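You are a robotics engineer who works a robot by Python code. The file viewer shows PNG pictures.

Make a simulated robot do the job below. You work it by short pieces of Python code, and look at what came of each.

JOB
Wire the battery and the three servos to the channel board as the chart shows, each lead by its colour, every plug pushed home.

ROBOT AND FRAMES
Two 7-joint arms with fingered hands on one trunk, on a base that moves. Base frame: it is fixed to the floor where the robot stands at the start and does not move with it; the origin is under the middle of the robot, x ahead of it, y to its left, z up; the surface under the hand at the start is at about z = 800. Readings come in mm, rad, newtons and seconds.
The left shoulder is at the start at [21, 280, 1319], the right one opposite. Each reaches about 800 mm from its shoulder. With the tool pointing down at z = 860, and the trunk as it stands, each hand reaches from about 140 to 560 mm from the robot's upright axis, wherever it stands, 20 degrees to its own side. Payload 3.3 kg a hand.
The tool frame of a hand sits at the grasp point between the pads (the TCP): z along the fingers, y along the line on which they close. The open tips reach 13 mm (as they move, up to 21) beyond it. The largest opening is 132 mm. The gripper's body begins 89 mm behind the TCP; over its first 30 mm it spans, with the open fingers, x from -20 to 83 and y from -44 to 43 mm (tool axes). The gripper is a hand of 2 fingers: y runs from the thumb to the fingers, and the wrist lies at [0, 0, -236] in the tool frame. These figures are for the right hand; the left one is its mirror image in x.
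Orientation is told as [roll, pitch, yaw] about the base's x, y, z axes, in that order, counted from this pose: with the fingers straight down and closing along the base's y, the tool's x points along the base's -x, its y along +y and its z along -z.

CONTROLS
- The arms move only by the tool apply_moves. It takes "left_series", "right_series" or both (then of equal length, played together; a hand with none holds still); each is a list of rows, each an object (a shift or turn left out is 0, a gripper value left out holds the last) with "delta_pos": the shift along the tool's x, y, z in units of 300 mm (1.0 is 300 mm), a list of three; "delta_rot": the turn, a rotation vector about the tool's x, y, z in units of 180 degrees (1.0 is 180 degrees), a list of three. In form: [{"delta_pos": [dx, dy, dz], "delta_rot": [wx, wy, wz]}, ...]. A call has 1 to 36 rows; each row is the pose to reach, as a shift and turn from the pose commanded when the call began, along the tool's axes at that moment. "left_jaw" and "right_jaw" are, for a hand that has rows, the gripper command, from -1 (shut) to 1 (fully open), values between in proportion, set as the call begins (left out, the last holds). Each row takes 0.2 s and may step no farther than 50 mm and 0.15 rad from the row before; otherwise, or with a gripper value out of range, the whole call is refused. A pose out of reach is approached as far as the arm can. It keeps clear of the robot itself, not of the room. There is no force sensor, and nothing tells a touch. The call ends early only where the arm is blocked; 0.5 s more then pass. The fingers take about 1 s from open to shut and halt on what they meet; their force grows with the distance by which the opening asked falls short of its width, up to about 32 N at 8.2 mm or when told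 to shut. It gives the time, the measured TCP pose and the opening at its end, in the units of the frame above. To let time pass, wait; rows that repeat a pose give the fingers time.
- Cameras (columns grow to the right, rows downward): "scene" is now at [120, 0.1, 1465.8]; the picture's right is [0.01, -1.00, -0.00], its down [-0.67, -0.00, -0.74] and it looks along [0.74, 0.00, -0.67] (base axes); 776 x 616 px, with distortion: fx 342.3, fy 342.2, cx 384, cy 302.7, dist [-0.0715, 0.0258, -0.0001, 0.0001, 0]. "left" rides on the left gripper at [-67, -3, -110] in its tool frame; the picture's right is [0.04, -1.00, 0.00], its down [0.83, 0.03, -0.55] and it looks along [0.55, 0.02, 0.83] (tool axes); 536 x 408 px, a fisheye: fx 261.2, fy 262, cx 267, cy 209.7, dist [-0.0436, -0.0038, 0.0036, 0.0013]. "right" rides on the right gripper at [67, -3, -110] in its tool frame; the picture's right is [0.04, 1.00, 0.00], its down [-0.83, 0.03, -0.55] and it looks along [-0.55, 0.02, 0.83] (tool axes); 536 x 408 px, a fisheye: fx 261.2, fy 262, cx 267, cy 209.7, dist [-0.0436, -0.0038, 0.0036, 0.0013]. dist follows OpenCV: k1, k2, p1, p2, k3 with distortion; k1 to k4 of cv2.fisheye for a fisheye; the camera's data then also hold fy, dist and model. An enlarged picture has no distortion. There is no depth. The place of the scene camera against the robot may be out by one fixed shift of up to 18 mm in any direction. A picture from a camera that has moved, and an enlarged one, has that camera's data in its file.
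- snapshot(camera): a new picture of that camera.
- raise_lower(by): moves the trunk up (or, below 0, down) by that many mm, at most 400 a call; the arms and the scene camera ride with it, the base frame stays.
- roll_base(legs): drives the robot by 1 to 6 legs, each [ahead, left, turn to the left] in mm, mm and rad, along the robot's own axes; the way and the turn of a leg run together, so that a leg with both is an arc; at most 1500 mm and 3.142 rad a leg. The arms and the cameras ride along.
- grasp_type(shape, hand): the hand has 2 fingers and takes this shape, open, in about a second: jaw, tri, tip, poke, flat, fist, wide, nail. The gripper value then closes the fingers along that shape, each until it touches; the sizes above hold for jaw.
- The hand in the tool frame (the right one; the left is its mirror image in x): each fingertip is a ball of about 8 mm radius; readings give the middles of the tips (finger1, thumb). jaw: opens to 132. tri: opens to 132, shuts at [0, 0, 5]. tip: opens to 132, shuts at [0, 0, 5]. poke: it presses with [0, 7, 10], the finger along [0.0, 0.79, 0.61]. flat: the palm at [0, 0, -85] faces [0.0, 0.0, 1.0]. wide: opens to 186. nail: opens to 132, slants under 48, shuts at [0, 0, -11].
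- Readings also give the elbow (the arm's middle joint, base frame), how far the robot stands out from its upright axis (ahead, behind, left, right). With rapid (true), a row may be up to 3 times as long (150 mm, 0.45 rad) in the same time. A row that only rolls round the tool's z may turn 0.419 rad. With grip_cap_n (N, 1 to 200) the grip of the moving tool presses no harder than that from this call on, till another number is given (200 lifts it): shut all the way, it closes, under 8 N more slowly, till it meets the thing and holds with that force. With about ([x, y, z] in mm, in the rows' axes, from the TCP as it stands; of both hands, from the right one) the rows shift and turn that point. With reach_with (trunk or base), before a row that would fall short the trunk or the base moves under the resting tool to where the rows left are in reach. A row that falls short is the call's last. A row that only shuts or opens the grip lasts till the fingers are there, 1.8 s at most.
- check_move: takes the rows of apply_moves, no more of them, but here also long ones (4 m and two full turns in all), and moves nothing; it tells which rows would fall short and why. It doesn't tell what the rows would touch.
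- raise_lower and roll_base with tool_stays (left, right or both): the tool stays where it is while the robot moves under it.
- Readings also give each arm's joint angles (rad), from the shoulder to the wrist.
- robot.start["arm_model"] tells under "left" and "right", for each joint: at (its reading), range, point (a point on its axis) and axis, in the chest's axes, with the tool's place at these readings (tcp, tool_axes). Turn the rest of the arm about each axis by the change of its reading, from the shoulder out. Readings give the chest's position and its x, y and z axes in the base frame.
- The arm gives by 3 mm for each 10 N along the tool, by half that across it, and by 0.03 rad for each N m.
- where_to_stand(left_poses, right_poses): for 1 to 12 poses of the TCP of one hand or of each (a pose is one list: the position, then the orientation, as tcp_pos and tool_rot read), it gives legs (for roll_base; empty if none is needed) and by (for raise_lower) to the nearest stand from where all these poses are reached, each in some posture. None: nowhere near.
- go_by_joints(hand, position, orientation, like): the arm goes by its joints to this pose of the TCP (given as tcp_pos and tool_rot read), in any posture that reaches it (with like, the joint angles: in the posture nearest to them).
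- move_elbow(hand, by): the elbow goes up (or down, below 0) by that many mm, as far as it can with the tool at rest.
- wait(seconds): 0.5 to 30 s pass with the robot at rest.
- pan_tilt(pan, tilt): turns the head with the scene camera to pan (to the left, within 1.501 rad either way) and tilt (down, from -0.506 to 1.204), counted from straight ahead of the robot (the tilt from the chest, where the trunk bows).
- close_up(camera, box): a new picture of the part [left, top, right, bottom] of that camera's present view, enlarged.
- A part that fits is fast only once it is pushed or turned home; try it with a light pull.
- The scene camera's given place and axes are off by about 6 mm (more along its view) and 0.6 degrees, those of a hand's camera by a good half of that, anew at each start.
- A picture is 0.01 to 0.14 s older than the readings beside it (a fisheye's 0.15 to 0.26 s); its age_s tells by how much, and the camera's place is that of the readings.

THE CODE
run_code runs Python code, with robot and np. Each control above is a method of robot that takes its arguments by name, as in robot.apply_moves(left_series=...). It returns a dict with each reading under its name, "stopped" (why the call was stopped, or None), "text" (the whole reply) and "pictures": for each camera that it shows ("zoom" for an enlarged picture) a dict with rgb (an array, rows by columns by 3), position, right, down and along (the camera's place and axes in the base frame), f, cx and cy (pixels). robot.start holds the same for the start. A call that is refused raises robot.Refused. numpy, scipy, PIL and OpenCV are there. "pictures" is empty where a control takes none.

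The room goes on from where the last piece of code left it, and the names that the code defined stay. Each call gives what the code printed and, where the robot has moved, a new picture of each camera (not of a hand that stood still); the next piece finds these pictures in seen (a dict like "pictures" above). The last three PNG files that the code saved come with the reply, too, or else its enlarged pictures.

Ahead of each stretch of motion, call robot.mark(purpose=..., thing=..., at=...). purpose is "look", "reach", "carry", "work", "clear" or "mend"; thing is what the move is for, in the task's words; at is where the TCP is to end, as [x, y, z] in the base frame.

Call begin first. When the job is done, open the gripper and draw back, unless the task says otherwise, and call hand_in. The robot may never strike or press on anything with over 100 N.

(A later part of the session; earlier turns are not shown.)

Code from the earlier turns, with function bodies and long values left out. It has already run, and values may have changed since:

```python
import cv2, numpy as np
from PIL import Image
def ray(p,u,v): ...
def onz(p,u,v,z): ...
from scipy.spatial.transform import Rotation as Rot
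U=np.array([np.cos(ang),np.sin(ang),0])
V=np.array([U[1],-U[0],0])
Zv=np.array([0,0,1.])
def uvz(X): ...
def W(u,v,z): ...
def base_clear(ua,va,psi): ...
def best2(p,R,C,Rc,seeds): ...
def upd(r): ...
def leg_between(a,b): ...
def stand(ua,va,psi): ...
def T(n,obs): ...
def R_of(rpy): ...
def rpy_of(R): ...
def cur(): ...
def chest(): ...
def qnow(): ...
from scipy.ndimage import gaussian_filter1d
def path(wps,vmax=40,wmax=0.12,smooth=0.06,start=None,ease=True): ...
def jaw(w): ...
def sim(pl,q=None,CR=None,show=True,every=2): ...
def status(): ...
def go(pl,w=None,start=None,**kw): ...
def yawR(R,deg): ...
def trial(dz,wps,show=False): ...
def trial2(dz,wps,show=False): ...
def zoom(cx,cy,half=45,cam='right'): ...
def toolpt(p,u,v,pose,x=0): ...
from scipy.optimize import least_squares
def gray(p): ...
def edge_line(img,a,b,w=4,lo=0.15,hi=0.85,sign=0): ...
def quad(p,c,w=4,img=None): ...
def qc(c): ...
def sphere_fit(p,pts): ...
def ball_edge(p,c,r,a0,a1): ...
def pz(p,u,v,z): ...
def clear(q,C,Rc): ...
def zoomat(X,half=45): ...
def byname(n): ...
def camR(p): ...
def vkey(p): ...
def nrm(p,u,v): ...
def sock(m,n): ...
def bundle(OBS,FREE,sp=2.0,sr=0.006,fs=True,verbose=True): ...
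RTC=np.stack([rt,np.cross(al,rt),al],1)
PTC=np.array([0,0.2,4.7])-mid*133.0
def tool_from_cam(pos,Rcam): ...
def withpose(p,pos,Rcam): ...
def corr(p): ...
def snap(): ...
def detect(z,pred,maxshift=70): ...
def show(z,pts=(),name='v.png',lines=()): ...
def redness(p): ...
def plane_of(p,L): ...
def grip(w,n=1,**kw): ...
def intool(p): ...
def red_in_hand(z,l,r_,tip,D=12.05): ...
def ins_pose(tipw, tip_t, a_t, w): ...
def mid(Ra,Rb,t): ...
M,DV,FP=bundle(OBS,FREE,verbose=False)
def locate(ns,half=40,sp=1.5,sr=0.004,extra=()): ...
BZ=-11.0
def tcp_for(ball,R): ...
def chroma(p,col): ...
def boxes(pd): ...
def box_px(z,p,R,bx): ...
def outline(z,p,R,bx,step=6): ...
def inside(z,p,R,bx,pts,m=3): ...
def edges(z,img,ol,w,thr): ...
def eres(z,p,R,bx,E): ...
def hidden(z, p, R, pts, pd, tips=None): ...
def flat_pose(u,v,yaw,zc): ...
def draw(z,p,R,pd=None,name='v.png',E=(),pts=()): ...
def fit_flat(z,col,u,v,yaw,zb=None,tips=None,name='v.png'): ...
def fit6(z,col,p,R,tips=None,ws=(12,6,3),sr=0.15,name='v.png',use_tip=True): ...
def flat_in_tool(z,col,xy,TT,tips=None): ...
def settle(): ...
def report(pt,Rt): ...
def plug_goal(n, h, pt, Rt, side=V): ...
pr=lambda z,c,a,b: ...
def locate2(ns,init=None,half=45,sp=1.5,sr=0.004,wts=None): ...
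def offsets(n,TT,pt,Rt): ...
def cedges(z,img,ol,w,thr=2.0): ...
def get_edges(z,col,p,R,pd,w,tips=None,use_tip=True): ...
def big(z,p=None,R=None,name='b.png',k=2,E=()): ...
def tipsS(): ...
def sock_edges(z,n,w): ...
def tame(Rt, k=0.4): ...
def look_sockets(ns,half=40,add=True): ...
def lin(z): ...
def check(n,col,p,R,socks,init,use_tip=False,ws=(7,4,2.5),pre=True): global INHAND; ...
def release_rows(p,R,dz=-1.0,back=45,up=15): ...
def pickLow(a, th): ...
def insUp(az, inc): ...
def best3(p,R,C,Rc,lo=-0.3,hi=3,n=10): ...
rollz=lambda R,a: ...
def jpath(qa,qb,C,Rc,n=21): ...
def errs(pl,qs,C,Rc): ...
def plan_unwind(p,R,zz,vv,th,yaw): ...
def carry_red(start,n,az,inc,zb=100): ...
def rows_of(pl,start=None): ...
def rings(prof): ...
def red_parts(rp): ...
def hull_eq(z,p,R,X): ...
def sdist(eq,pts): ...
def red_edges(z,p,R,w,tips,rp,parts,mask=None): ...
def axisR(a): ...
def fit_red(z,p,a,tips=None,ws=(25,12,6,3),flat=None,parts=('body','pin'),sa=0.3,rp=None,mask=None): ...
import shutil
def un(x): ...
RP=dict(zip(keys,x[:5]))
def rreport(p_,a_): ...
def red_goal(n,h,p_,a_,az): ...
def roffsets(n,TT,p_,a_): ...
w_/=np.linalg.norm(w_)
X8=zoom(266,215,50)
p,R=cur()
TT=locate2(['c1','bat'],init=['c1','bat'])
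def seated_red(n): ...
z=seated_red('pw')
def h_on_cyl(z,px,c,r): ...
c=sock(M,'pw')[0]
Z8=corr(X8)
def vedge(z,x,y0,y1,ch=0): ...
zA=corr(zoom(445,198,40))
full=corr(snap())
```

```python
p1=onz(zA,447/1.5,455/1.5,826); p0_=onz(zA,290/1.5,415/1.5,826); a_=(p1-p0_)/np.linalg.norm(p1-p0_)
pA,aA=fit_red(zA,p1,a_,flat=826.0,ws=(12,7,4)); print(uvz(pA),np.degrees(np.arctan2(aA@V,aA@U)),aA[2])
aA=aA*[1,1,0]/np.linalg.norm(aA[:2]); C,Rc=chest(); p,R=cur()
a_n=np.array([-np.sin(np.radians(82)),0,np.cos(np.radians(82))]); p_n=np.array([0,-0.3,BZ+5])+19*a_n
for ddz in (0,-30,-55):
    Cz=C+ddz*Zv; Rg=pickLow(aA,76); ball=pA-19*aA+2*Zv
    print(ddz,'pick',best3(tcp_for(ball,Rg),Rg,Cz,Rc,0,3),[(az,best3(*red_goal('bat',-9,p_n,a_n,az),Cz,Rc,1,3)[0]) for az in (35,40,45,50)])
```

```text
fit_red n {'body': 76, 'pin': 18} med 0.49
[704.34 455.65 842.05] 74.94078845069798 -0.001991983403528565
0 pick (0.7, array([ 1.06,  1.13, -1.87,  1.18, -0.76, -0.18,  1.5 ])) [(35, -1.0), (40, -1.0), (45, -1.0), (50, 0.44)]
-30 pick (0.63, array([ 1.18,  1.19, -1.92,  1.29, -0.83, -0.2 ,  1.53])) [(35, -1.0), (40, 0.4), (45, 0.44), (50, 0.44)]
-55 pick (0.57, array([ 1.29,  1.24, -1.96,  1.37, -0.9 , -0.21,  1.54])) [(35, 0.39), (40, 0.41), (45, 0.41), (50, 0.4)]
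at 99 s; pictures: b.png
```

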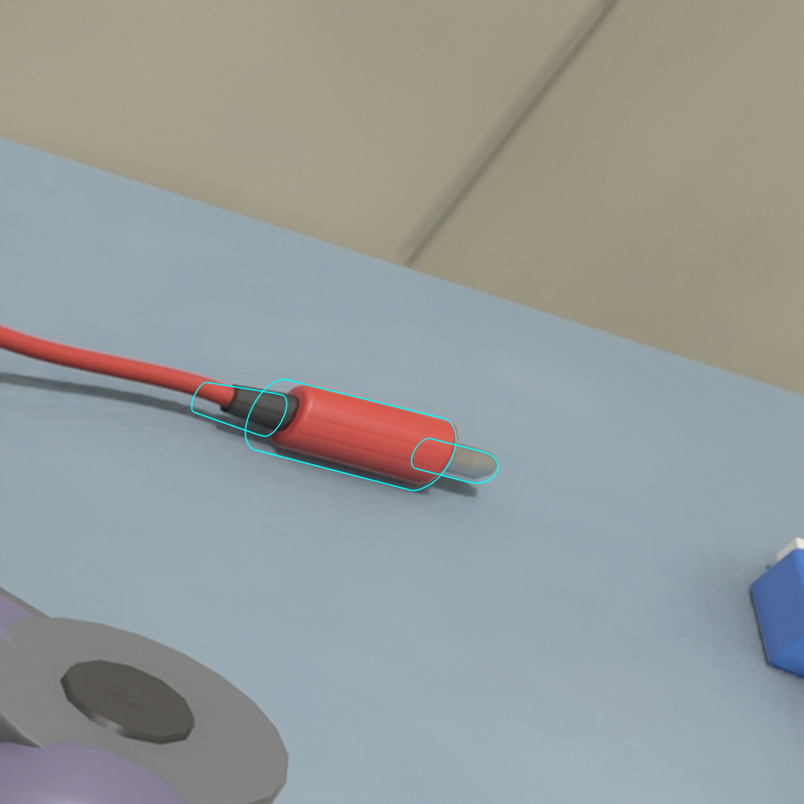

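```python
def rob(r,f): return np.sign(r)*f*np.sqrt(np.log1p((r/f)**2))
def fit_red(z,p,a,tips=None,ws=(25,12,6,3),flat=None,parts=('body','pin'),sa=0.1,rp=None,mask=None,sxy=None,chrom=False):
    rp=rp or RP; R=axisR(a); PP=red_parts(rp); x=np.zeros(5)
    def po(x): return p+x[:3],Rot.from_rotvec(R[:,1]*x[3]+R[:,2]*x[4]).as_matrix()@R
    for w in ws:
        E=red_edges(z,*po(x),w,tips,rp,parts if w<8 else ('body',),mask)
        if chrom and w<8:
            E['body']=red_edges(z,*po(x),8,tips,rp,('body',),mask)['body']
        def f(x):
            pp,RR=po(x); r=[rob(sdist(hull_eq(z,pp,RR,PP[k])[1],E[k]),max(0.7,w/4)) for k in E if len(E[k])]+[x[:3]/(10 if w<8 else 3),x[3:]/(sa if w<8 else min(sa,0.05))]
            if flat is not None: r.append([(pp[2]-flat)/0.1,RR[2,0]/0.003])
            if sxy is not None: r.append(x[:2]/sxy)
            return np.concatenate(r)
        s=least_squares(f,x,x_scale='jac'); x=s.x
    pp,RR=po(x); print('fit_red n',{k:len(v) for k,v in E.items()},'med',np.median(np.abs(s.fun)).round(2))
    im=cv2.resize((np.power(z['rgb']/255,0.6)*255).astype(np.uint8),None,fx=1.5,fy=1.5,interpolation=cv2.INTER_CUBIC)
    for k,X in PP.items():
        v=hull_eq(z,pp,RR,X)[0]; cv2.polylines(im,[(((v+0.5)*1.5-0.5)*16).round().astype(np.int32)],True,(0,255,255),1,cv2.LINE_AA,4)
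    Image.fromarray(im).save('b.png'); return pp,RR[:,0]
p_,a2=fit_red(z,sock(M,'pw')[0],-Zv,ws=(7,4,2.5),parts=('body',),sa=0.003,sxy=0.1,chrom=True); print('pw',uvz(p_)-uvz(sock(M,'pw')[0]),np.degrees([a2@U,a2@V])); shutil.copy('b.png','b0.png')
pA,aA=fit_red(zA,p1,a_,flat=826.0,ws=(12,7,4),chrom=True); print(uvz(pA),np.degrees(np.arctan2(aA@V,aA@U)),aA[2])
aA=aA*[1,1,0]/np.linalg.norm(aA[:2])
for ddz in (0,-30,-55):
    Cz=C+ddz*Zv; Rg=pickLow(aA,76); ball=pA-19*aA+2*Zv
    print(ddz,'pick',best3(tcp_for(ball,Rg),Rg,Cz,Rc,0,3))
```

```text
fit_red n {'body': 142} med 0.52
pw [ 0.01 -0.11  1.08] [0.09 0.23]
fit_red n {'body': 68, 'pin': 16} med 0.43
[738.02 465.18 825.97] 77.03187266082219 0.00128387668352678
0 pick (0.7, array([ 1.02,  0.94, -1.85,  0.82, -0.77, -0.03,  1.44]))
-30 pick (0.64, array([ 1.13,  1.03, -1.91,  0.98, -0.82, -0.07,  1.49]))
-55 pick (0.59, array([ 1.24,  1.08, -1.97,  1.09, -0.87, -0.09,  1.52]))
at 99 s; pictures: b0.png, b.png
```

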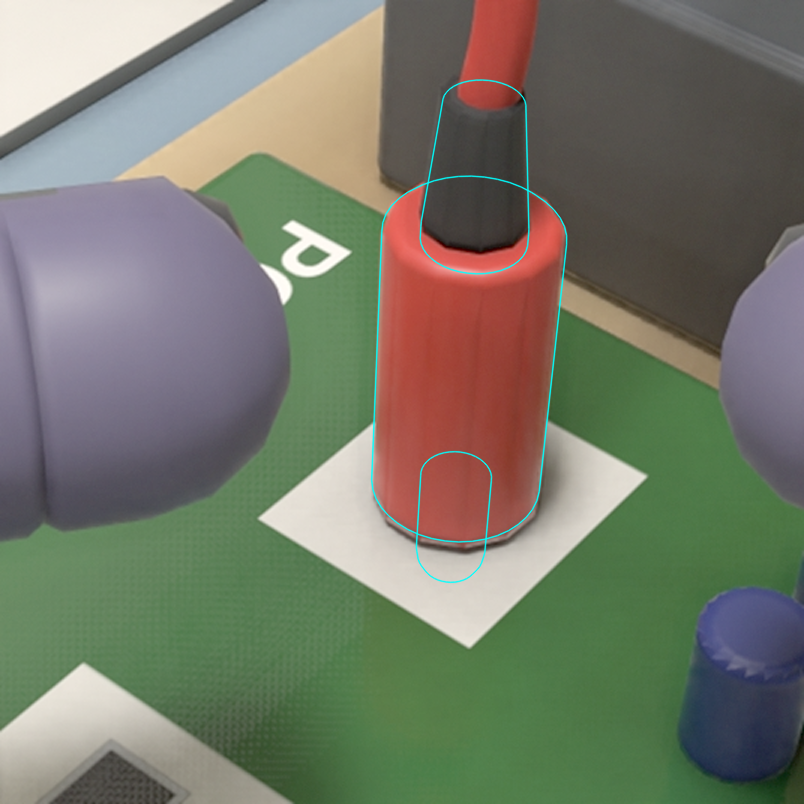

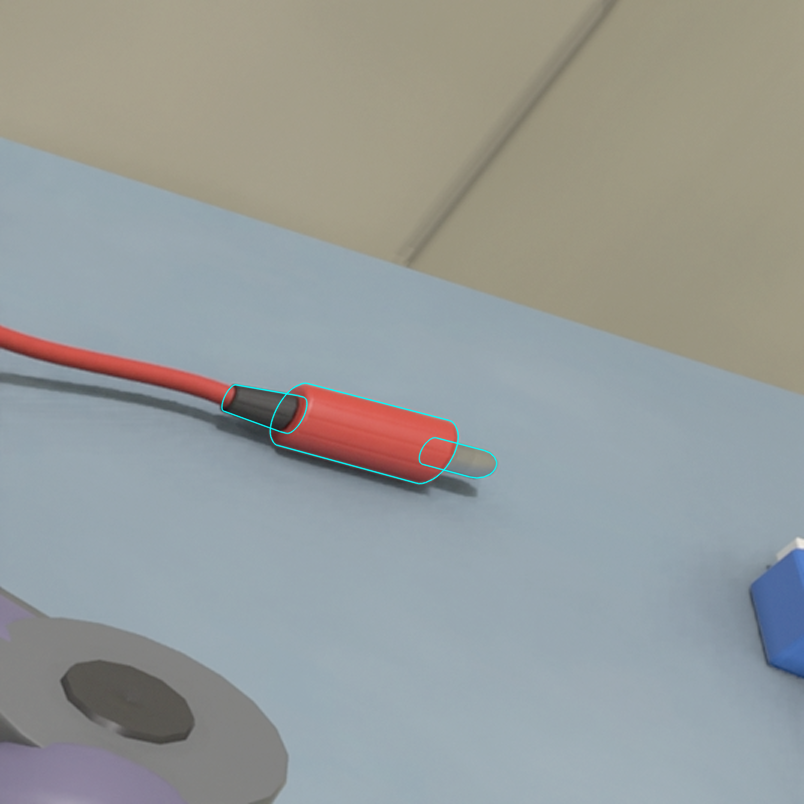

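```python
Rg=pickLow(aA,76); ballh=pA-19*aA+38*Zv; ph=tcp_for(ballh,Rg)
wp=[(W(520,370,925),mid(R,Rg,0.25)),(W(610,445,935),mid(R,Rg,0.7)),(ph+18*Zv,Rg),(ph,Rg)]
pl=path(wp,smooth=0.05); qs=sim(pl,every=2); print(robot.check_move(right_series=rows_of(pl))['text'])
```

```text
0 True [531. 336. 893.] [-0.63  0.78 -0.16  0.72  0.05  1.5   2.06] [80. 84. 59.] elb [ 309.  338. 1165.]
2 True [526. 351. 907.] [-0.86  0.92 -0.09  0.98  0.11  1.31  2.04] [118.  63.  94.] elb [ 295.  369. 1215.]
4 True [525. 369. 922.] [-1.12  1.12 -0.09  1.18  0.41  1.1   2.18] [152.  48. 126.] elb [ 310.  398. 1271.]
6 True [543. 389. 927.] [-1.11  1.44 -0.53  1.22  0.91  0.8   2.45] [168.  41. 148.] elb [ 381.  419. 1308.]
8 True [567. 409. 930.] [-1.12  1.72 -0.69  1.32  0.94  0.57  2.43] [177.  42. 165.] elb [ 447.  417. 1343.]
10 True [591. 429. 933.] [-1.12  1.95 -0.77  1.42  0.84  0.41  2.37] [183.  50. 180.] elb [ 503.  400. 1372.]
12 True [623. 444. 927.] [-1.12  2.11 -0.69  1.49  0.59  0.31  2.3 ] [186.  74. 183.] elb [ 544.  378. 1391.]
14 True [671. 447. 904.] [-1.12  1.98 -0.08  1.46 -0.22  0.22  1.94] [170. 112. 164.] elb [ 530.  388. 1377.]
15 False [696. 448. 891.] [-1.12  2.11 -0.15  1.46 -0.23  0.23  1.99] [174. 118. 179.] elb [ 557.  370. 1391.]
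16 False [718. 449. 875.] [-1.12  2.24 -0.22  1.46 -0.23  0.26  2.08] [175. 126. 191.] elb [ 582.  348. 1404.]
17 False [730. 449. 860.] [-1.12  2.31 -0.27  1.47 -0.23  0.28  2.13] [175. 128. 198.] elb [ 593.  336. 1410.]
18 False [734. 449. 853.] [-1.12  2.33 -0.28  1.47 -0.23  0.29  2.15] [175. 129. 200.] elb [ 597.  331. 1413.]
every row is in reach
right fingertips at the last pose, as now bent (base frame): [[1671.0, 146.0, 863.0], [1644.0, 119.0, 864.0]]
at 99 s; pictures: scene
```

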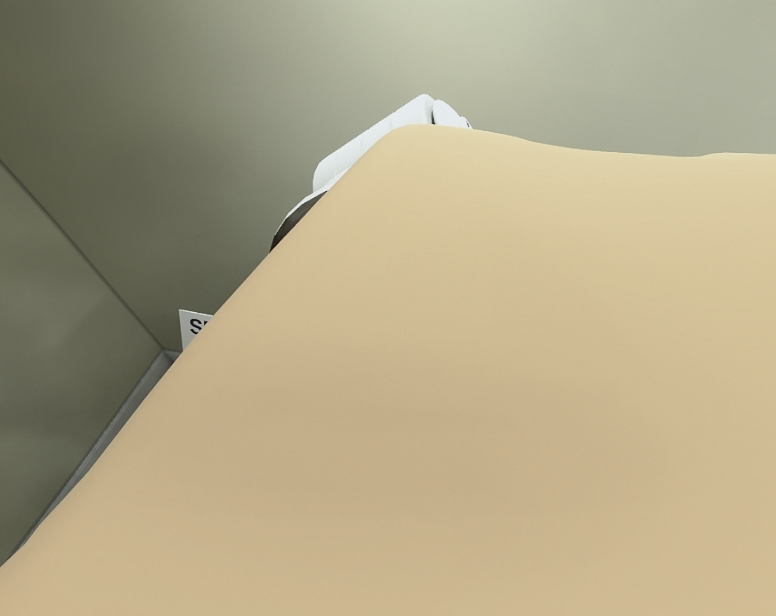

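```python
wp=[(W(535,372,900),mid(R,Rg,0.2)),(W(635,448,878),mid(R,Rg,0.62)),(ph+8*Zv,mid(R,Rg,0.97)),(ph,Rg)]
pl=path(wp,smooth=0.05); qs=sim(pl,every=2); ck=robot.check_move(right_series=rows_of(pl))['text']; print(ck)
e=errs(pl,qs,C,Rc).max(); print(e)
if e<1 and ck.startswith('every') and min(clear(q,C,Rc)[1] for q in qs)>15:
    robot.mark(purpose='reach',thing='red lead, other plug',at=[float(x) for x in ph-36*Zv])
    r=go(pl,w=23); settle()
```

```text
0 True [533. 337. 891.] [-0.61  0.78 -0.18  0.7   0.04  1.51  2.06] [78. 84. 58.] elb [ 312.  337. 1163.]
2 True [534. 356. 896.] [-0.74  0.91 -0.17  0.87  0.09  1.36  2.04] [109.  58.  83.] elb [ 309.  364. 1199.]
4 True [545. 378. 897.] [-0.86  1.08 -0.16  1.01  0.12  1.17  2.01] [137.  38. 101.] elb [ 324.  390. 1238.]
6 True [571. 400. 892.] [-0.87  1.25 -0.22  1.09  0.1   0.99  1.98] [152.  28. 112.] elb [ 359.  408. 1268.]
8 True [599. 421. 886.] [-0.74  1.4  -0.35  1.14 -0.01  0.82  1.89] [162.  27. 120.] elb [ 396.  416. 1292.]
10 True [628. 441. 880.] [-0.31  1.44 -0.56  1.13 -0.41  0.63  1.63] [163.  36. 125.] elb [ 423.  415. 1295.]
12 True [659. 448. 874.] [ 0.13  1.37 -0.71  1.1  -0.79  0.32  1.38] [156.  63. 128.] elb [ 447.  408. 1279.]
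14 True [693. 449. 868.] [ 0.43  1.24 -0.8   1.05 -0.99 -0.02  1.24] [147.  95. 128.] elb [ 479.  393. 1259.]
16 True [724. 449. 861.] [ 0.64  1.1  -0.9   0.96 -1.07 -0.32  1.13] [132. 129. 117.] elb [ 518.  370. 1240.]
18 True [734. 449. 853.] [ 0.7   1.02 -0.95  0.9  -1.06 -0.44  1.09] [123. 148. 102.] elb [ 534.  356. 1231.]
every row is in reach
right fingertips at the last pose, as now bent (base frame): [[1671.0, 146.0, 863.0], [1644.0, 119.0, 864.0]]
0.06835275627181352
t 103.5 tcp [734.74 449.47 853.9 ] w 21.9 q [ 0.65  1.05 -0.89  0.96 -1.08 -0.46  1.1 ] elbow [ 530.  361. 1231.] clear [124. 147. 105.] tips [[0.1, 18.7, -10.4], [-0.2, -19.7, -11.2]]
at 104 s; pictures: scene, right
```

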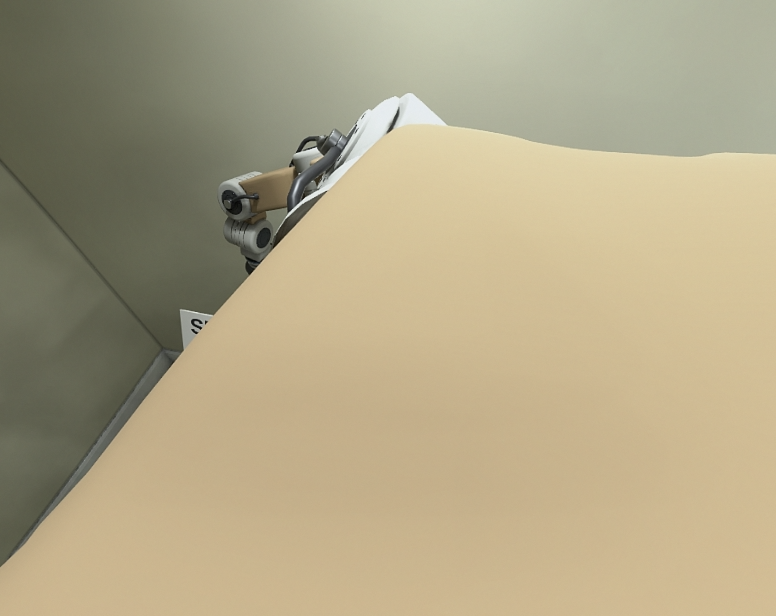

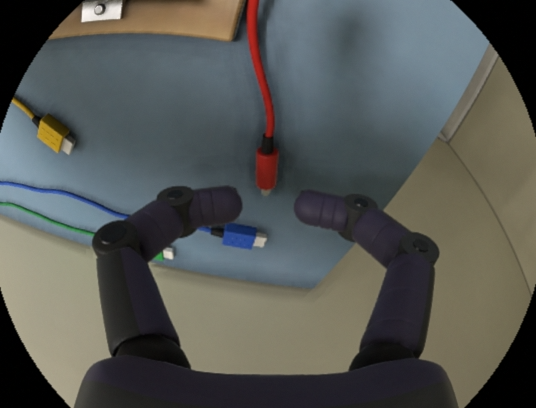

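```python
TT=(cur()[0]+np.array([-1*U-1.5*V-0.5*Zv])[0],cur()[1])
def cam_from_tool(z,TT): return withpose(z,TT[0]+TT[1]@PTC,TT[1]@RTC)
zz=cam_from_tool(zoom(267,165,45),TT)
pA2,aA2=fit_red(zz,pA,aA,flat=826.0,ws=(40,25,12,7,4),chrom=True); print(uvz(pA2),np.degrees(np.arctan2(aA2@V,aA2@U)))
shutil.copy('b.png','b0.png')
pA3,aA3=fit_red(zz,pA2,aA2,ws=(4,3),chrom=True,sa=0.005); print('free',uvz(pA3))
```

```text
fit_red n {'body': 149, 'pin': 23} med 0.79
[736.96 464.57 826.26] 76.77348239114384
fit_red n {'body': 151, 'pin': 24} med 0.46
free [736.73 463.46 827.67]
at 104 s; pictures: b0.png, b.png
```

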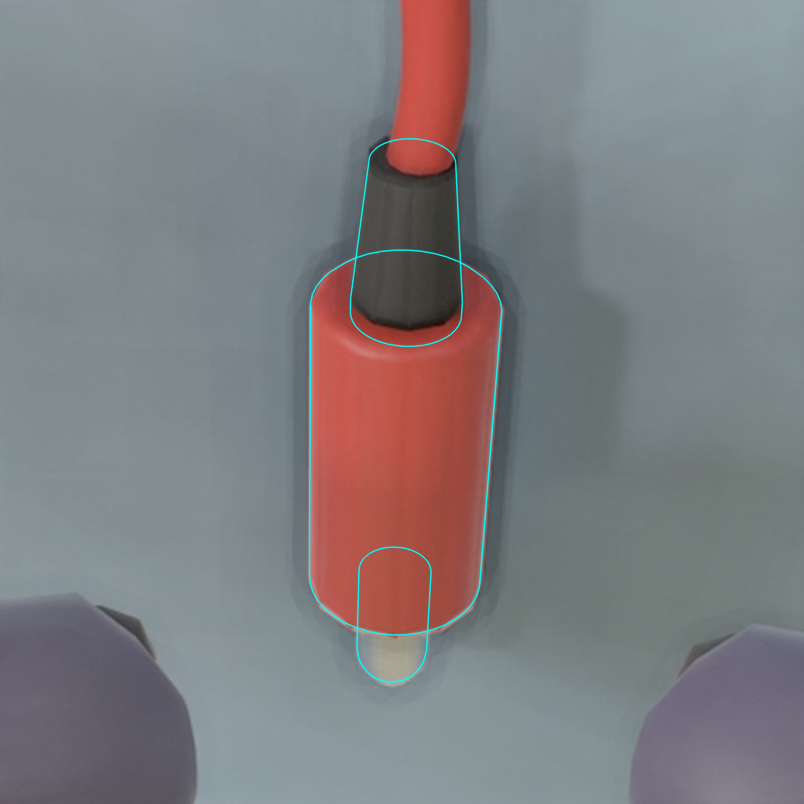

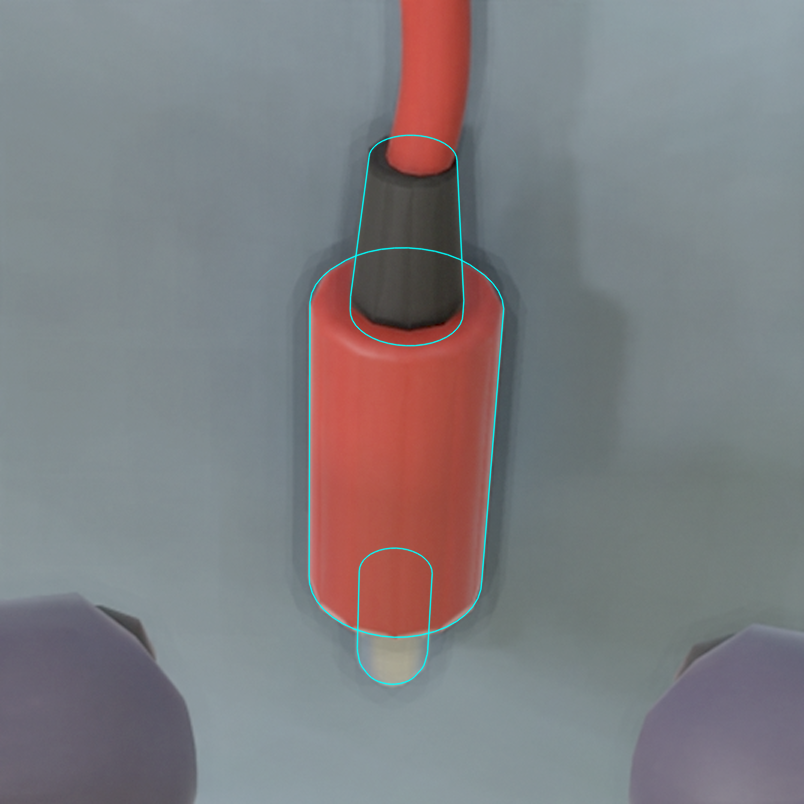

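```python
aA=aA2*[1,1,0]/np.linalg.norm(aA2[:2]); Rg=pickLow(aA,72); ball=0.5*(pA2+pA3)-18*aA; ball[2]=827.3
r=go(path([(tcp_for(ball,Rg),Rg)],vmax=12,start=TT),start=TT)
r=grip(0,n=4,grip_cap_n=10)
robot.mark(purpose='carry',thing='red lead plug to the battery',at=[float(x) for x in sock(M,'bat')[0]+20*Zv])
p,R=cur()
r=go([(p+k*Zv,R) for k in (5,12,20,28)])
X2=zoom(266,205,50)
a0_=Rg.T@aA; p0_=np.array([0,-0.5,BZ])+18*a0_+np.array([0,0,3.0])
prt,art=fit_red(intool(X2),p0_,a0_,tipsS()); rreport(prt,art)
p,R=cur(); C,Rc=chest()
pe,Re=red_goal('bat',56,p_n,a_n,40); print(uvz(pe))
wp=[(W(715,440,895),mid(R,Re,0.3)),(W(675,385,945),mid(R,Re,0.75)),(pe,Re)]
pl=path(wp,smooth=0.06); qs=sim(pl,every=2); print(robot.check_move(right_series=rows_of(pl))['text'])
```

```text
t 105.6 tcp [733.82 451.26 818.5 ] w 22.8 q [ 0.6   0.98 -0.94  0.91 -0.92 -0.51  1.06] elbow [ 531.  346. 1213.] clear [111. 161.  63.] tips [[0.6, 18.9, -10.4], [-0.2, -19.7, -11.2]]
t 106.9 tcp [733.93 451.09 817.4 ] w 9.6 q [ 0.6   0.98 -0.94  0.9  -0.91 -0.5   1.06] elbow [ 531.  345. 1210.] clear [110. 160.  62.] tips [[0.1, 10.2, -12.1], [0.4, -13.3, -13.8]]
t 108.2 tcp [733.59 450.51 845.3 ] w 7.1 q [ 0.6   1.05 -0.9   1.03 -1.01 -0.54  1.13] elbow [ 525.  362. 1226.] clear [121. 160.  89.] tips [[-0.1, 11.4, -11.5], [-0.4, -13.1, -12.3]]
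fit_red n {'body': 87, 'pin': 14} med 0.57
grip from shoulder 20.4 axis point - ball [1.51 0.29 5.01] angle to tool z 73.2 a_y -0.006 tip [-26.85  -0.73   1.66]
[640.46 315.78 949.61]
0 True [732. 450. 848.] [ 0.61  1.05 -0.89  1.01 -1.02 -0.5   1.13] [121. 154.  93.] elb [ 523.  361. 1226.]
2 True [726. 446. 866.] [ 0.58  1.13 -0.8   0.98 -1.08 -0.28  1.15] [133. 120. 126.] elb [ 511.  375. 1241.]
4 True [718. 441. 886.] [ 0.56  1.18 -0.73  0.87 -1.15 -0.    1.12] [142.  81. 145.] elb [ 503.  383. 1253.]
6 True [708. 431. 903.] [ 0.6   1.18 -0.74  0.66 -1.24  0.27  1.03] [144.  47. 155.] elb [ 506.  383. 1257.]
8 True [697. 416. 917.] [ 0.75  1.16 -1.12  0.45 -1.23  0.75  1.04] [143.  31. 158.] elb [ 519.  377. 1258.]
10 True [686. 400. 931.] [ 0.67  1.18 -1.29  0.45 -1.07  1.16  1.21] [139.  14. 157.] elb [ 507.  380. 1250.]
12 True [674. 381. 943.] [ 0.52  1.14 -1.25  0.39 -0.99  1.44  1.3 ] [127.  10. 151.] elb [ 496.  376. 1230.]
14 True [658. 350. 947.] [ 0.35  1.07 -1.12  0.33 -1.03  1.65  1.26] [110.  29. 137.] elb [ 483.  365. 1202.]
16 True [643. 321. 949.] [ 0.23  0.98 -1.03  0.33 -1.08  1.8   1.21] [ 94.  57. 115.] elb [ 470.  353. 1178.]
17 True [640. 316. 950.] [ 0.21  0.97 -1.02  0.33 -1.09  1.83  1.21] [ 91.  63. 111.] elb [ 467.  351. 1174.]
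every row is in reach
right fingertips at the last pose, as now bent (base frame): [[1518.0, 179.0, 952.0], [1494.0, 181.0, 952.0]]
at 108 s; pictures: scene, right, b.png
```

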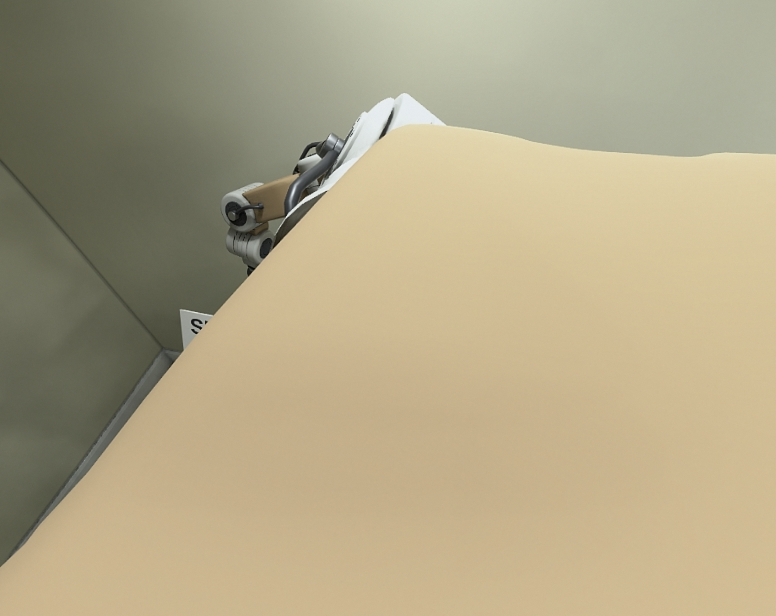

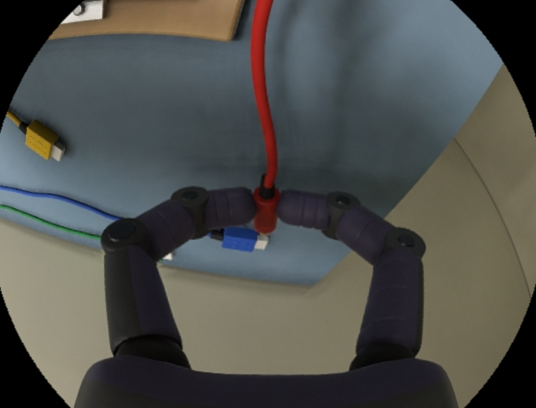

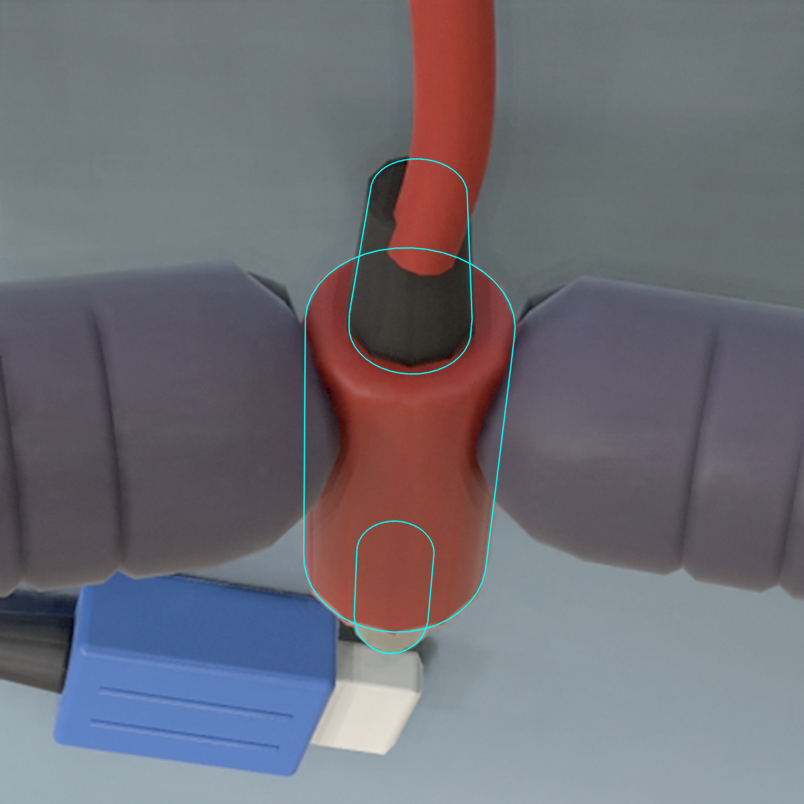

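```python
pe,Re=red_goal('bat',58,p_n,a_n,42)
wp=[(W(712,425,895),insUp(105,72)),(W(668,362,942),insUp(62,38)),(pe,Re)]
pl=path(wp,smooth=0.06); qs=sim(pl,every=2); ck=robot.check_move(right_series=rows_of(pl))['text']; print(len(pl),ck)
cl=np.min([clear(q,C,Rc) for q in qs],0); print(cl,errs(pl,qs,C,Rc).max())
if ck.startswith('every') and cl[1]>25 and cl[0]>60 and errs(pl,qs,C,Rc).max()<1:
    r=go(pl)
    X3=zoom(266,215,55)
    prt2,art2=fit_red(intool(X3),prt,art,tipsS(),ws=(12,6,3)); rreport(prt2,art2)
```

```text
0 True [733. 450. 846.] [ 0.61  1.03 -0.89  1.   -1.01 -0.54  1.15] [119. 159.  89.] elb [ 525.  358. 1223.]
2 True [731. 448. 851.] [ 0.59  1.04 -0.82  1.   -1.05 -0.52  1.33] [120. 152.  98.] elb [ 522.  360. 1224.]
4 True [729. 445. 856.] [ 0.55  1.06 -0.74  1.01 -1.09 -0.5   1.54] [122. 144. 109.] elb [ 517.  364. 1225.]
6 True [726. 442. 862.] [ 0.5   1.08 -0.66  1.04 -1.11 -0.47  1.76] [124. 137. 120.] elb [ 509.  369. 1227.]
8 True [724. 439. 868.] [ 0.43  1.1  -0.57  1.09 -1.12 -0.44  1.99] [127. 130. 126.] elb [ 498.  374. 1229.]
10 True [721. 436. 873.] [ 0.34  1.13 -0.49  1.15 -1.12 -0.41  2.23] [129. 126. 132.] elb [ 486.  380. 1231.]
12 True [719. 433. 879.] [ 0.24  1.16 -0.39  1.22 -1.09 -0.38  2.47] [133. 124. 138.] elb [ 472.  386. 1234.]
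14 True [717. 430. 884.] [ 0.11  1.19 -0.29  1.31 -1.05 -0.36  2.72] [137. 124. 143.] elb [ 457.  392. 1238.]
16 True [713. 426. 891.] [-0.06  1.22 -0.18  1.41 -0.98 -0.33  2.96] [141. 127. 149.] elb [ 439.  399. 1246.]
18 True [708. 419. 898.] [-0.33  1.14  0.17  1.51 -0.96 -0.37  2.97] [134. 124. 155.] elb [ 405.  395. 1230.]
20 True [699. 407. 908.] [-0.62  1.09  0.4   1.63 -0.82 -0.27  2.86] [135. 124. 159.] elb [ 365.  395. 1233.]
22 True [689. 392. 920.] [-0.8   0.99  0.54  1.67 -0.71 -0.09  2.62] [131. 119. 162.] elb [ 327.  387. 1231.]
24 True [678. 376. 931.] [-0.88  0.93  0.59  1.64 -0.65  0.15  2.38] [128. 110. 162.] elb [ 305.  379. 1230.]
26 True [667. 359. 940.] [-0.89  0.91  0.56  1.53 -0.62  0.45  2.18] [127.  98. 157.] elb [ 301.  377. 1228.]
28 True [656. 342. 946.] [-0.81  0.94  0.41  1.33 -0.6   0.79  2.01] [123.  83. 146.] elb [ 316.  378. 1221.]
30 True [646. 325. 950.] [-0.59  1.    0.08  1.06 -0.58  1.17  1.86] [117.  73. 125.] elb [ 352.  380. 1207.]
32 True [641. 316. 952.] [-0.43  1.02 -0.17  0.9  -0.51  1.38  1.83] [110.  68. 113.] elb [ 376.  377. 1197.]
33 every row is in reach
right fingertips at the last pose, as now bent (base frame): [[1518.0, 178.0, 954.0], [1494.0, 181.0, 954.0]]
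[110.4   68.17  88.91] 0.11440395291643217
t 115.2 tcp [640.59 316.67 951.3 ] w 7.1 q [-0.4   1.02 -0.18  0.87 -0.6   1.4   1.76] elbow [ 383.  376. 1196.] clear [111.  66. 114.] tips [[-0.4, 9.4, -10.9], [0.4, -13.7, -10.5]]
fit_red n {'body': 73, 'pin': 13} med 0.47
grip from shoulder 19.2 axis point - ball [1.05 1.37 3.66] angle to tool z 74.1 a_y 0.01 tip [-26.24  -0.5    0.72]
at 115 s; pictures: scene, right, b.png
```

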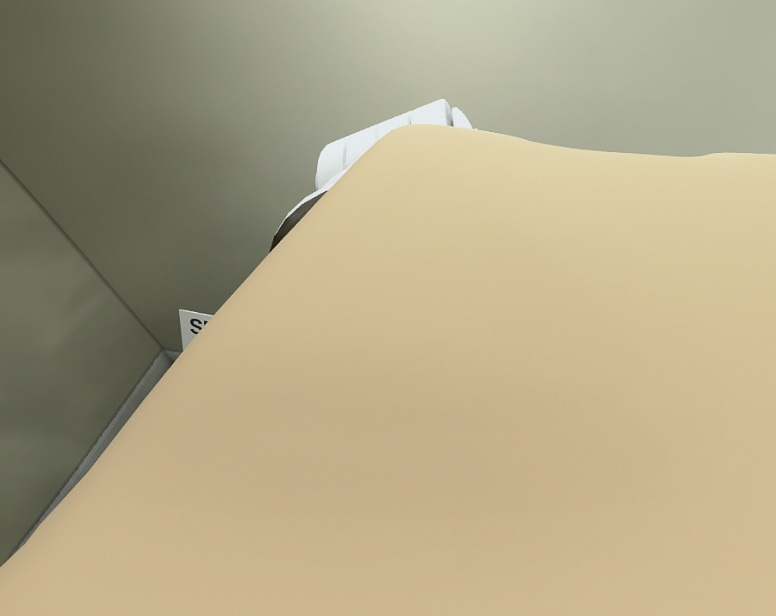

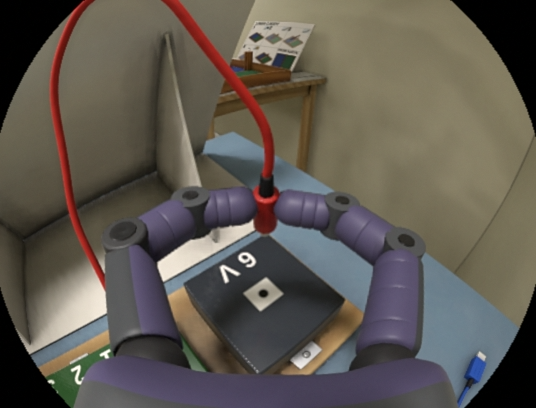

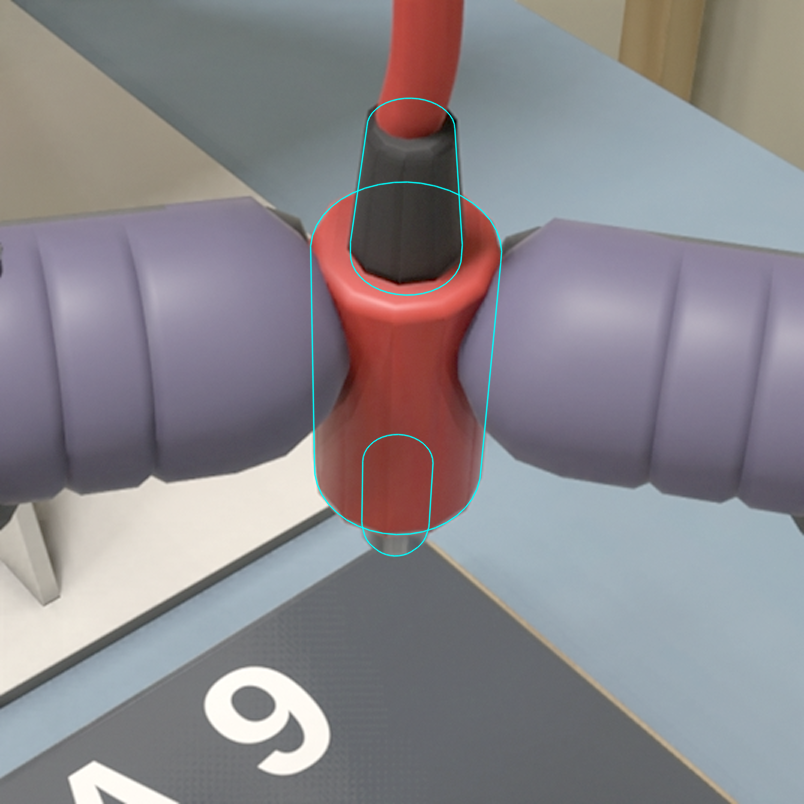

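```python
def hand_pts(g,shape='nail'):
    S=[]
    for s in (1,-1):
        ch=np.array([[0,s*g,-11],[0,s*(g+17),-13],[0,s*(g+39),-43],[0,s*27,-86]])
        for i,r in enumerate((8.7,10.5,11.5)):
            for t in np.linspace(0,1,6): S.append(np.r_[ch[i]*(1-t)+ch[i+1]*t,r])
    for y in (-24,0,24):
        for z_ in (-104,-125): S.append([0,y,z_,22])
    S+= [[66,-3,-110,20],[0,0,-160,36]]
    return np.array(S,float)
def d_post(pose,g,c,r,h):
    S=hand_pts(g); X=pose[0]+S[:,:3]@pose[1].T; dh=np.maximum(np.linalg.norm((X-c)[:,:2],axis=1)-r,0); dz=np.maximum(X[:,2]-c[2]-h,0)
    return (np.hypot(dh,dz)-S[:,3]).min()
TT=locate2(['bat'],init=['bat']); C,Rc=chest()
for az in (38,42,46,50):
    g=red_goal('bat',-10,prt2,art2,az); pl=path([red_goal('bat',6,prt2,art2,az),g],start=TT,smooth=0); qs=sim(pl,show=False)
    print(az,round(d_post(g,17,sock(M,'pw')[0],6,25),1),round(d_post(g,17,sock(M,'pw')[0],3.5,45),1),errs(pl,qs,C,Rc).max().round(1),qs[-1],np.array(clear(qs[-1],C,Rc)).round(),robot.check_move(right_series=rows_of(pl,TT))['text'][:40])
```

```text
cam corr [-1.73 -0.35 -0.85] mrad [-1.65  2.99  0.01] rms px 0.05
true tcp [640.7  315.97 951.97] read [640.59 316.67 951.3 ]
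cam corr [-1.65 -0.33 -0.78] mrad [-2.22  3.25  0.51] n [72] med 0.05 true tcp [640.7  315.99 951.99] read [640.59 316.67 951.3 ]
38 14.2 9.5 0.1 [ 0.01  0.93 -0.77  0.47 -0.3   1.51  1.92] [83. 63. 63.] every row is in reach
right fingertips a
42 14.8 9.1 0.1 [-0.12  0.94 -0.56  0.6  -0.42  1.39  1.84] [89. 73. 63.] every row is in reach
right fingertips a
46 15.4 7.9 0.1 [-0.24  0.93 -0.35  0.7  -0.51  1.29  1.77] [90. 84. 63.] every row is in reach
right fingertips a
50 15.4 7.3 0.1 [-0.35  0.89 -0.16  0.79 -0.58  1.19  1.73] [88. 95. 63.] every row is in reach
right fingertips a
at 115 s; pictures: scene, s.png
```

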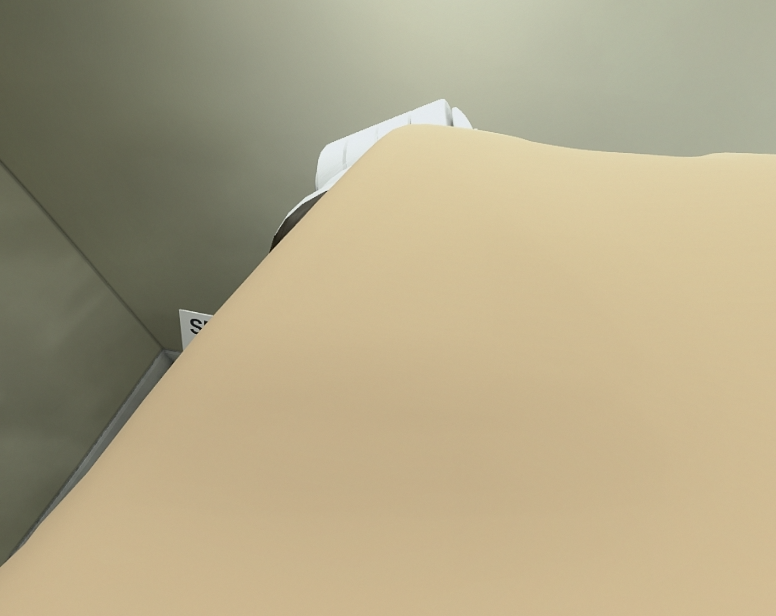

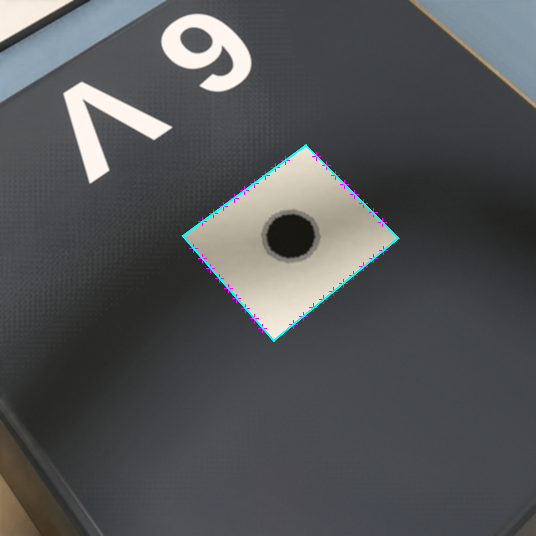

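```python
import inspect
print(TT, cur())
```

```text
(array([1507.83,  191.33,  951.99]), array([[ 0.03,  0.99,  0.15],
       [ 0.14, -0.15,  0.98],
       [ 0.99, -0.01, -0.14]])) (array([1508.1,  190.7,  951.3]), array([[ 0.03,  0.99,  0.15],
       [ 0.14, -0.16,  0.98],
       [ 0.99, -0.01, -0.14]]))
at 115 s; pictures: none, as the robot has not moved
```

```python
g=red_goal('bat',3.0,prt2,art2,44)
pl=path([g],vmax=25,start=TT)
C,Rc=chest()
print(len(pl)); sim(pl,qnow(),(C,Rc))
robot.mark(purpose='carry',thing='red plug to the battery socket',at=[float(x) for x in g[0]])
go(pl,start=TT); settle()
z=zoom(266,215,50)
p3,a3=fit_red(intool(z),prt2,art2,tipsS()); rreport(p3,a3)
TT=locate2(['bat','pw'],init=['bat'])
roffsets('bat',TT,p3,a3)
Image.fromarray(snap()['rgb']).resize((1072,816)).save('f.png')
```

```text
5
0 True [641. 316. 946.] [-0.37  1.02 -0.2   0.86 -0.6   1.38  1.77] [109.  68. 109.] elb [ 382.  376. 1194.]
2 True [641. 316. 914.] [-0.31  0.99 -0.28  0.8  -0.56  1.32  1.77] [102.  74.  88.] elb [ 388.  370. 1184.]
4 True [641. 316. 895.] [-0.28  0.97 -0.33  0.77 -0.53  1.28  1.78] [97. 78. 76.] elb [ 392.  366. 1178.]
t 117.2 tcp [643.48 317.35 894.6 ] w 7.1 q [-0.3   0.96 -0.29  0.78 -0.55  1.27  1.75] elbow [ 389.  361. 1177.] clear [98. 79. 77.] tips [[-0.4, 9.4, -10.9], [0.4, -13.7, -10.5]]
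fit_red n {'body': 81, 'pin': 17} med 0.56
grip from shoulder 19.5 axis point - ball [1.28 1.22 5.3 ] angle to tool z 76.2 a_y -0.013 tip [-26.61  -0.95   0.44]
cam corr [-2.28  0.32 -0.73] mrad [-6.18  2.94  1.52] rms px 0.39
true tcp [643.02 314.42 895.17] read [643.2  317.41 894.4 ]
cam corr [-2.29  0.84 -1.27] mrad [-1.86  3.6   3.7 ] n [80, 1] med 0.16 true tcp [643.04 314.42 894.99] read [643.2  317.41 894.4 ]
pin offset u,v,z [ 1.09 -1.54  3.03] lean deg u,v [-2.17  0.85]
at 118 s; pictures: scene, right, b.png, s.png, f.png
```

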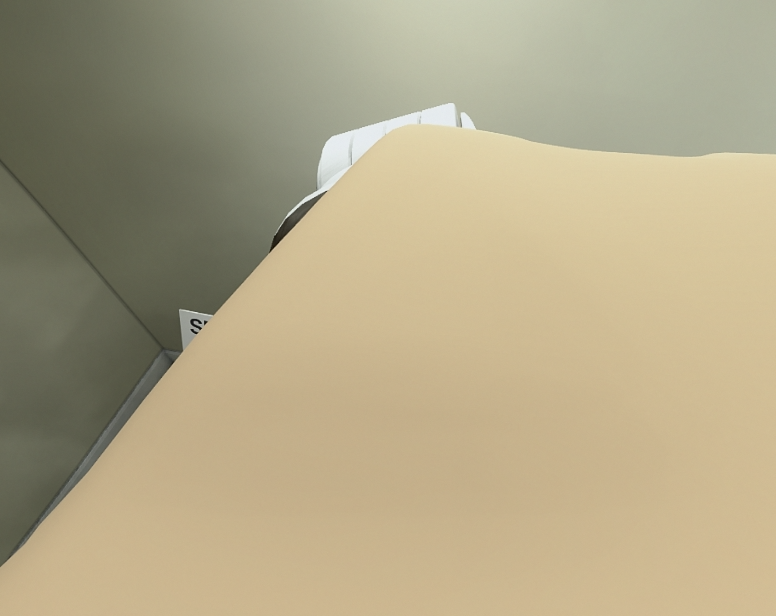

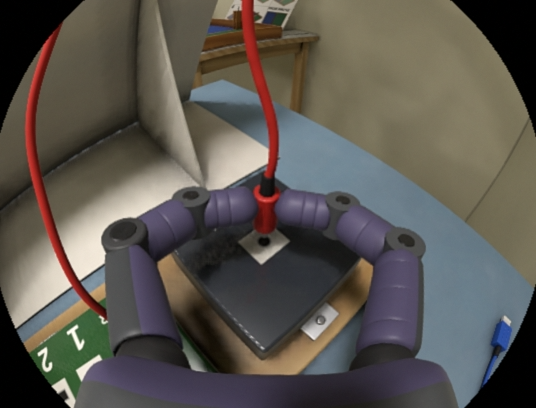

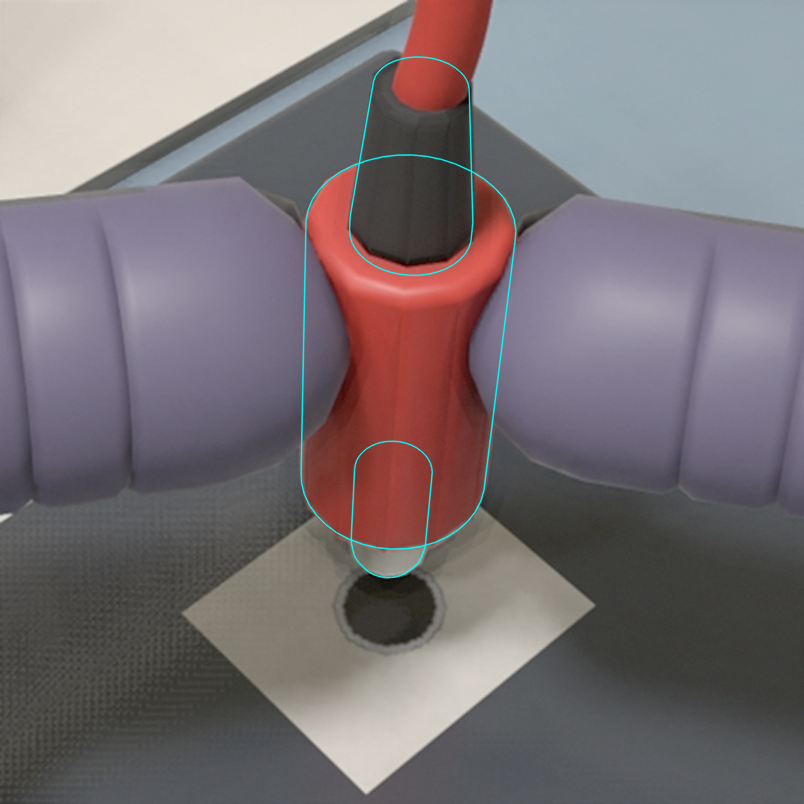

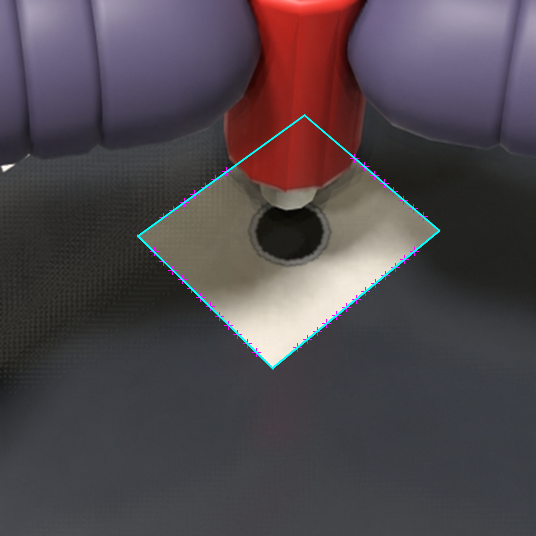

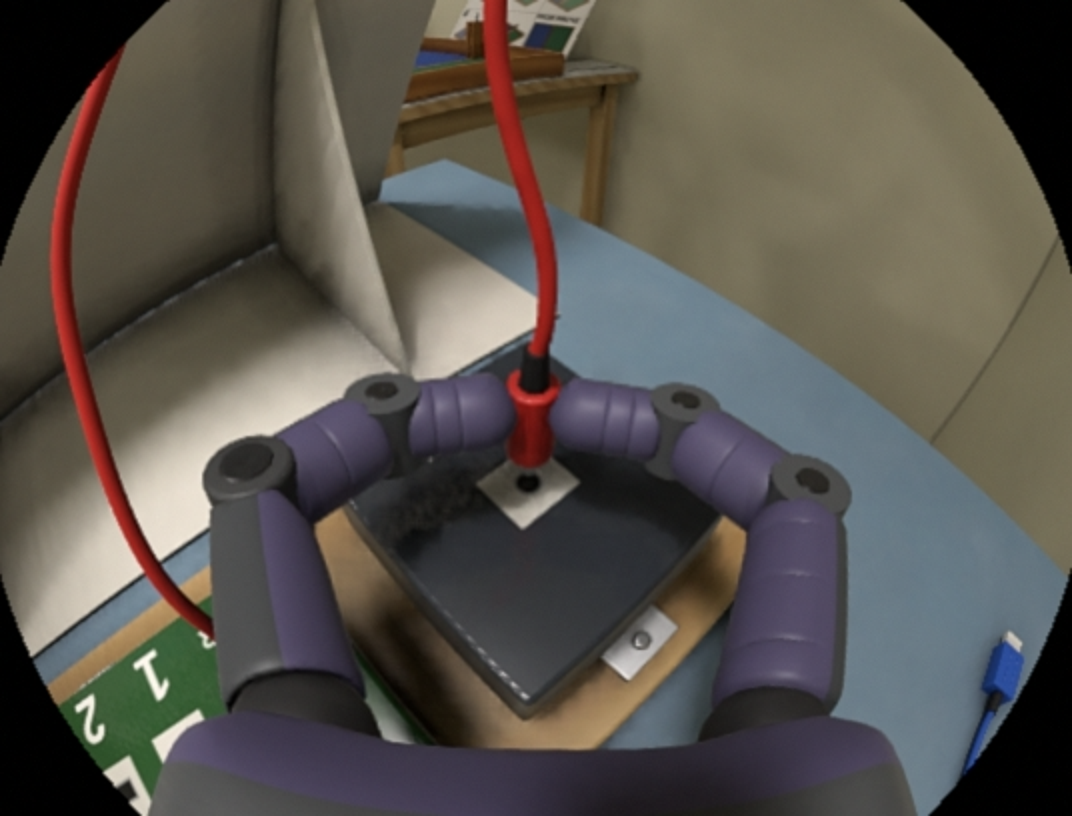

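```python
rreport(prt2,art2)
g=red_goal('bat',0.8,p3,a3,44)
pl=path([g],vmax=2,start=TT,ease=False)
robot.mark(purpose='work',thing='red plug into the battery socket',at=[float(x) for x in g[0]])
go(pl+[pl[-1]],w=0,start=TT,grip_cap_n=22); settle()
z=zoom(266,215,50)
p4,a4=fit_red(intool(z),p3,a3,tipsS()); rreport(p4,a4)
TT=locate2(['bat'],init=['bat'])
roffsets('bat',TT,p4,a4)
```

```text
grip from shoulder 19.4 axis point - ball [1.31 1.02 4.59] angle to tool z 74.1 a_y 0.01 tip [-26.24  -0.5    0.72]
t 118.7 tcp [640.74 320.46 893.  ] w 5.9 q [-0.23  0.95 -0.41  0.68 -0.48  1.38  1.77] elbow [ 398.  356. 1174.] clear [92. 74. 70.] tips [[-0.4, 9.4, -10.9], [-0.5, -12.0, -12.6]]
fit_red n {'body': 79, 'pin': 18} med 0.56
grip from shoulder 19.1 axis point - ball [1.11 0.98 4.97] angle to tool z 77.4 a_y -0.006 tip [-26.49  -0.48  -0.59]
cam corr [-2.22  0.03 -1.09] mrad [-2.91  3.3   1.73] rms px 0.12
true tcp [640.43 316.22 893.47] read [640.88 320.43 893.  ]
cam corr [-1.92  0.33 -0.73] mrad [-4.17  5.65  3.52] n [75] med 0.09 true tcp [640.38 316.38 893.66] read [640.88 320.43 893.  ]
pin offset u,v,z [-0.96  1.08  1.83] lean deg u,v [-0.61  1.05]
at 119 s; pictures: scene, right, b.png, s.png
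```

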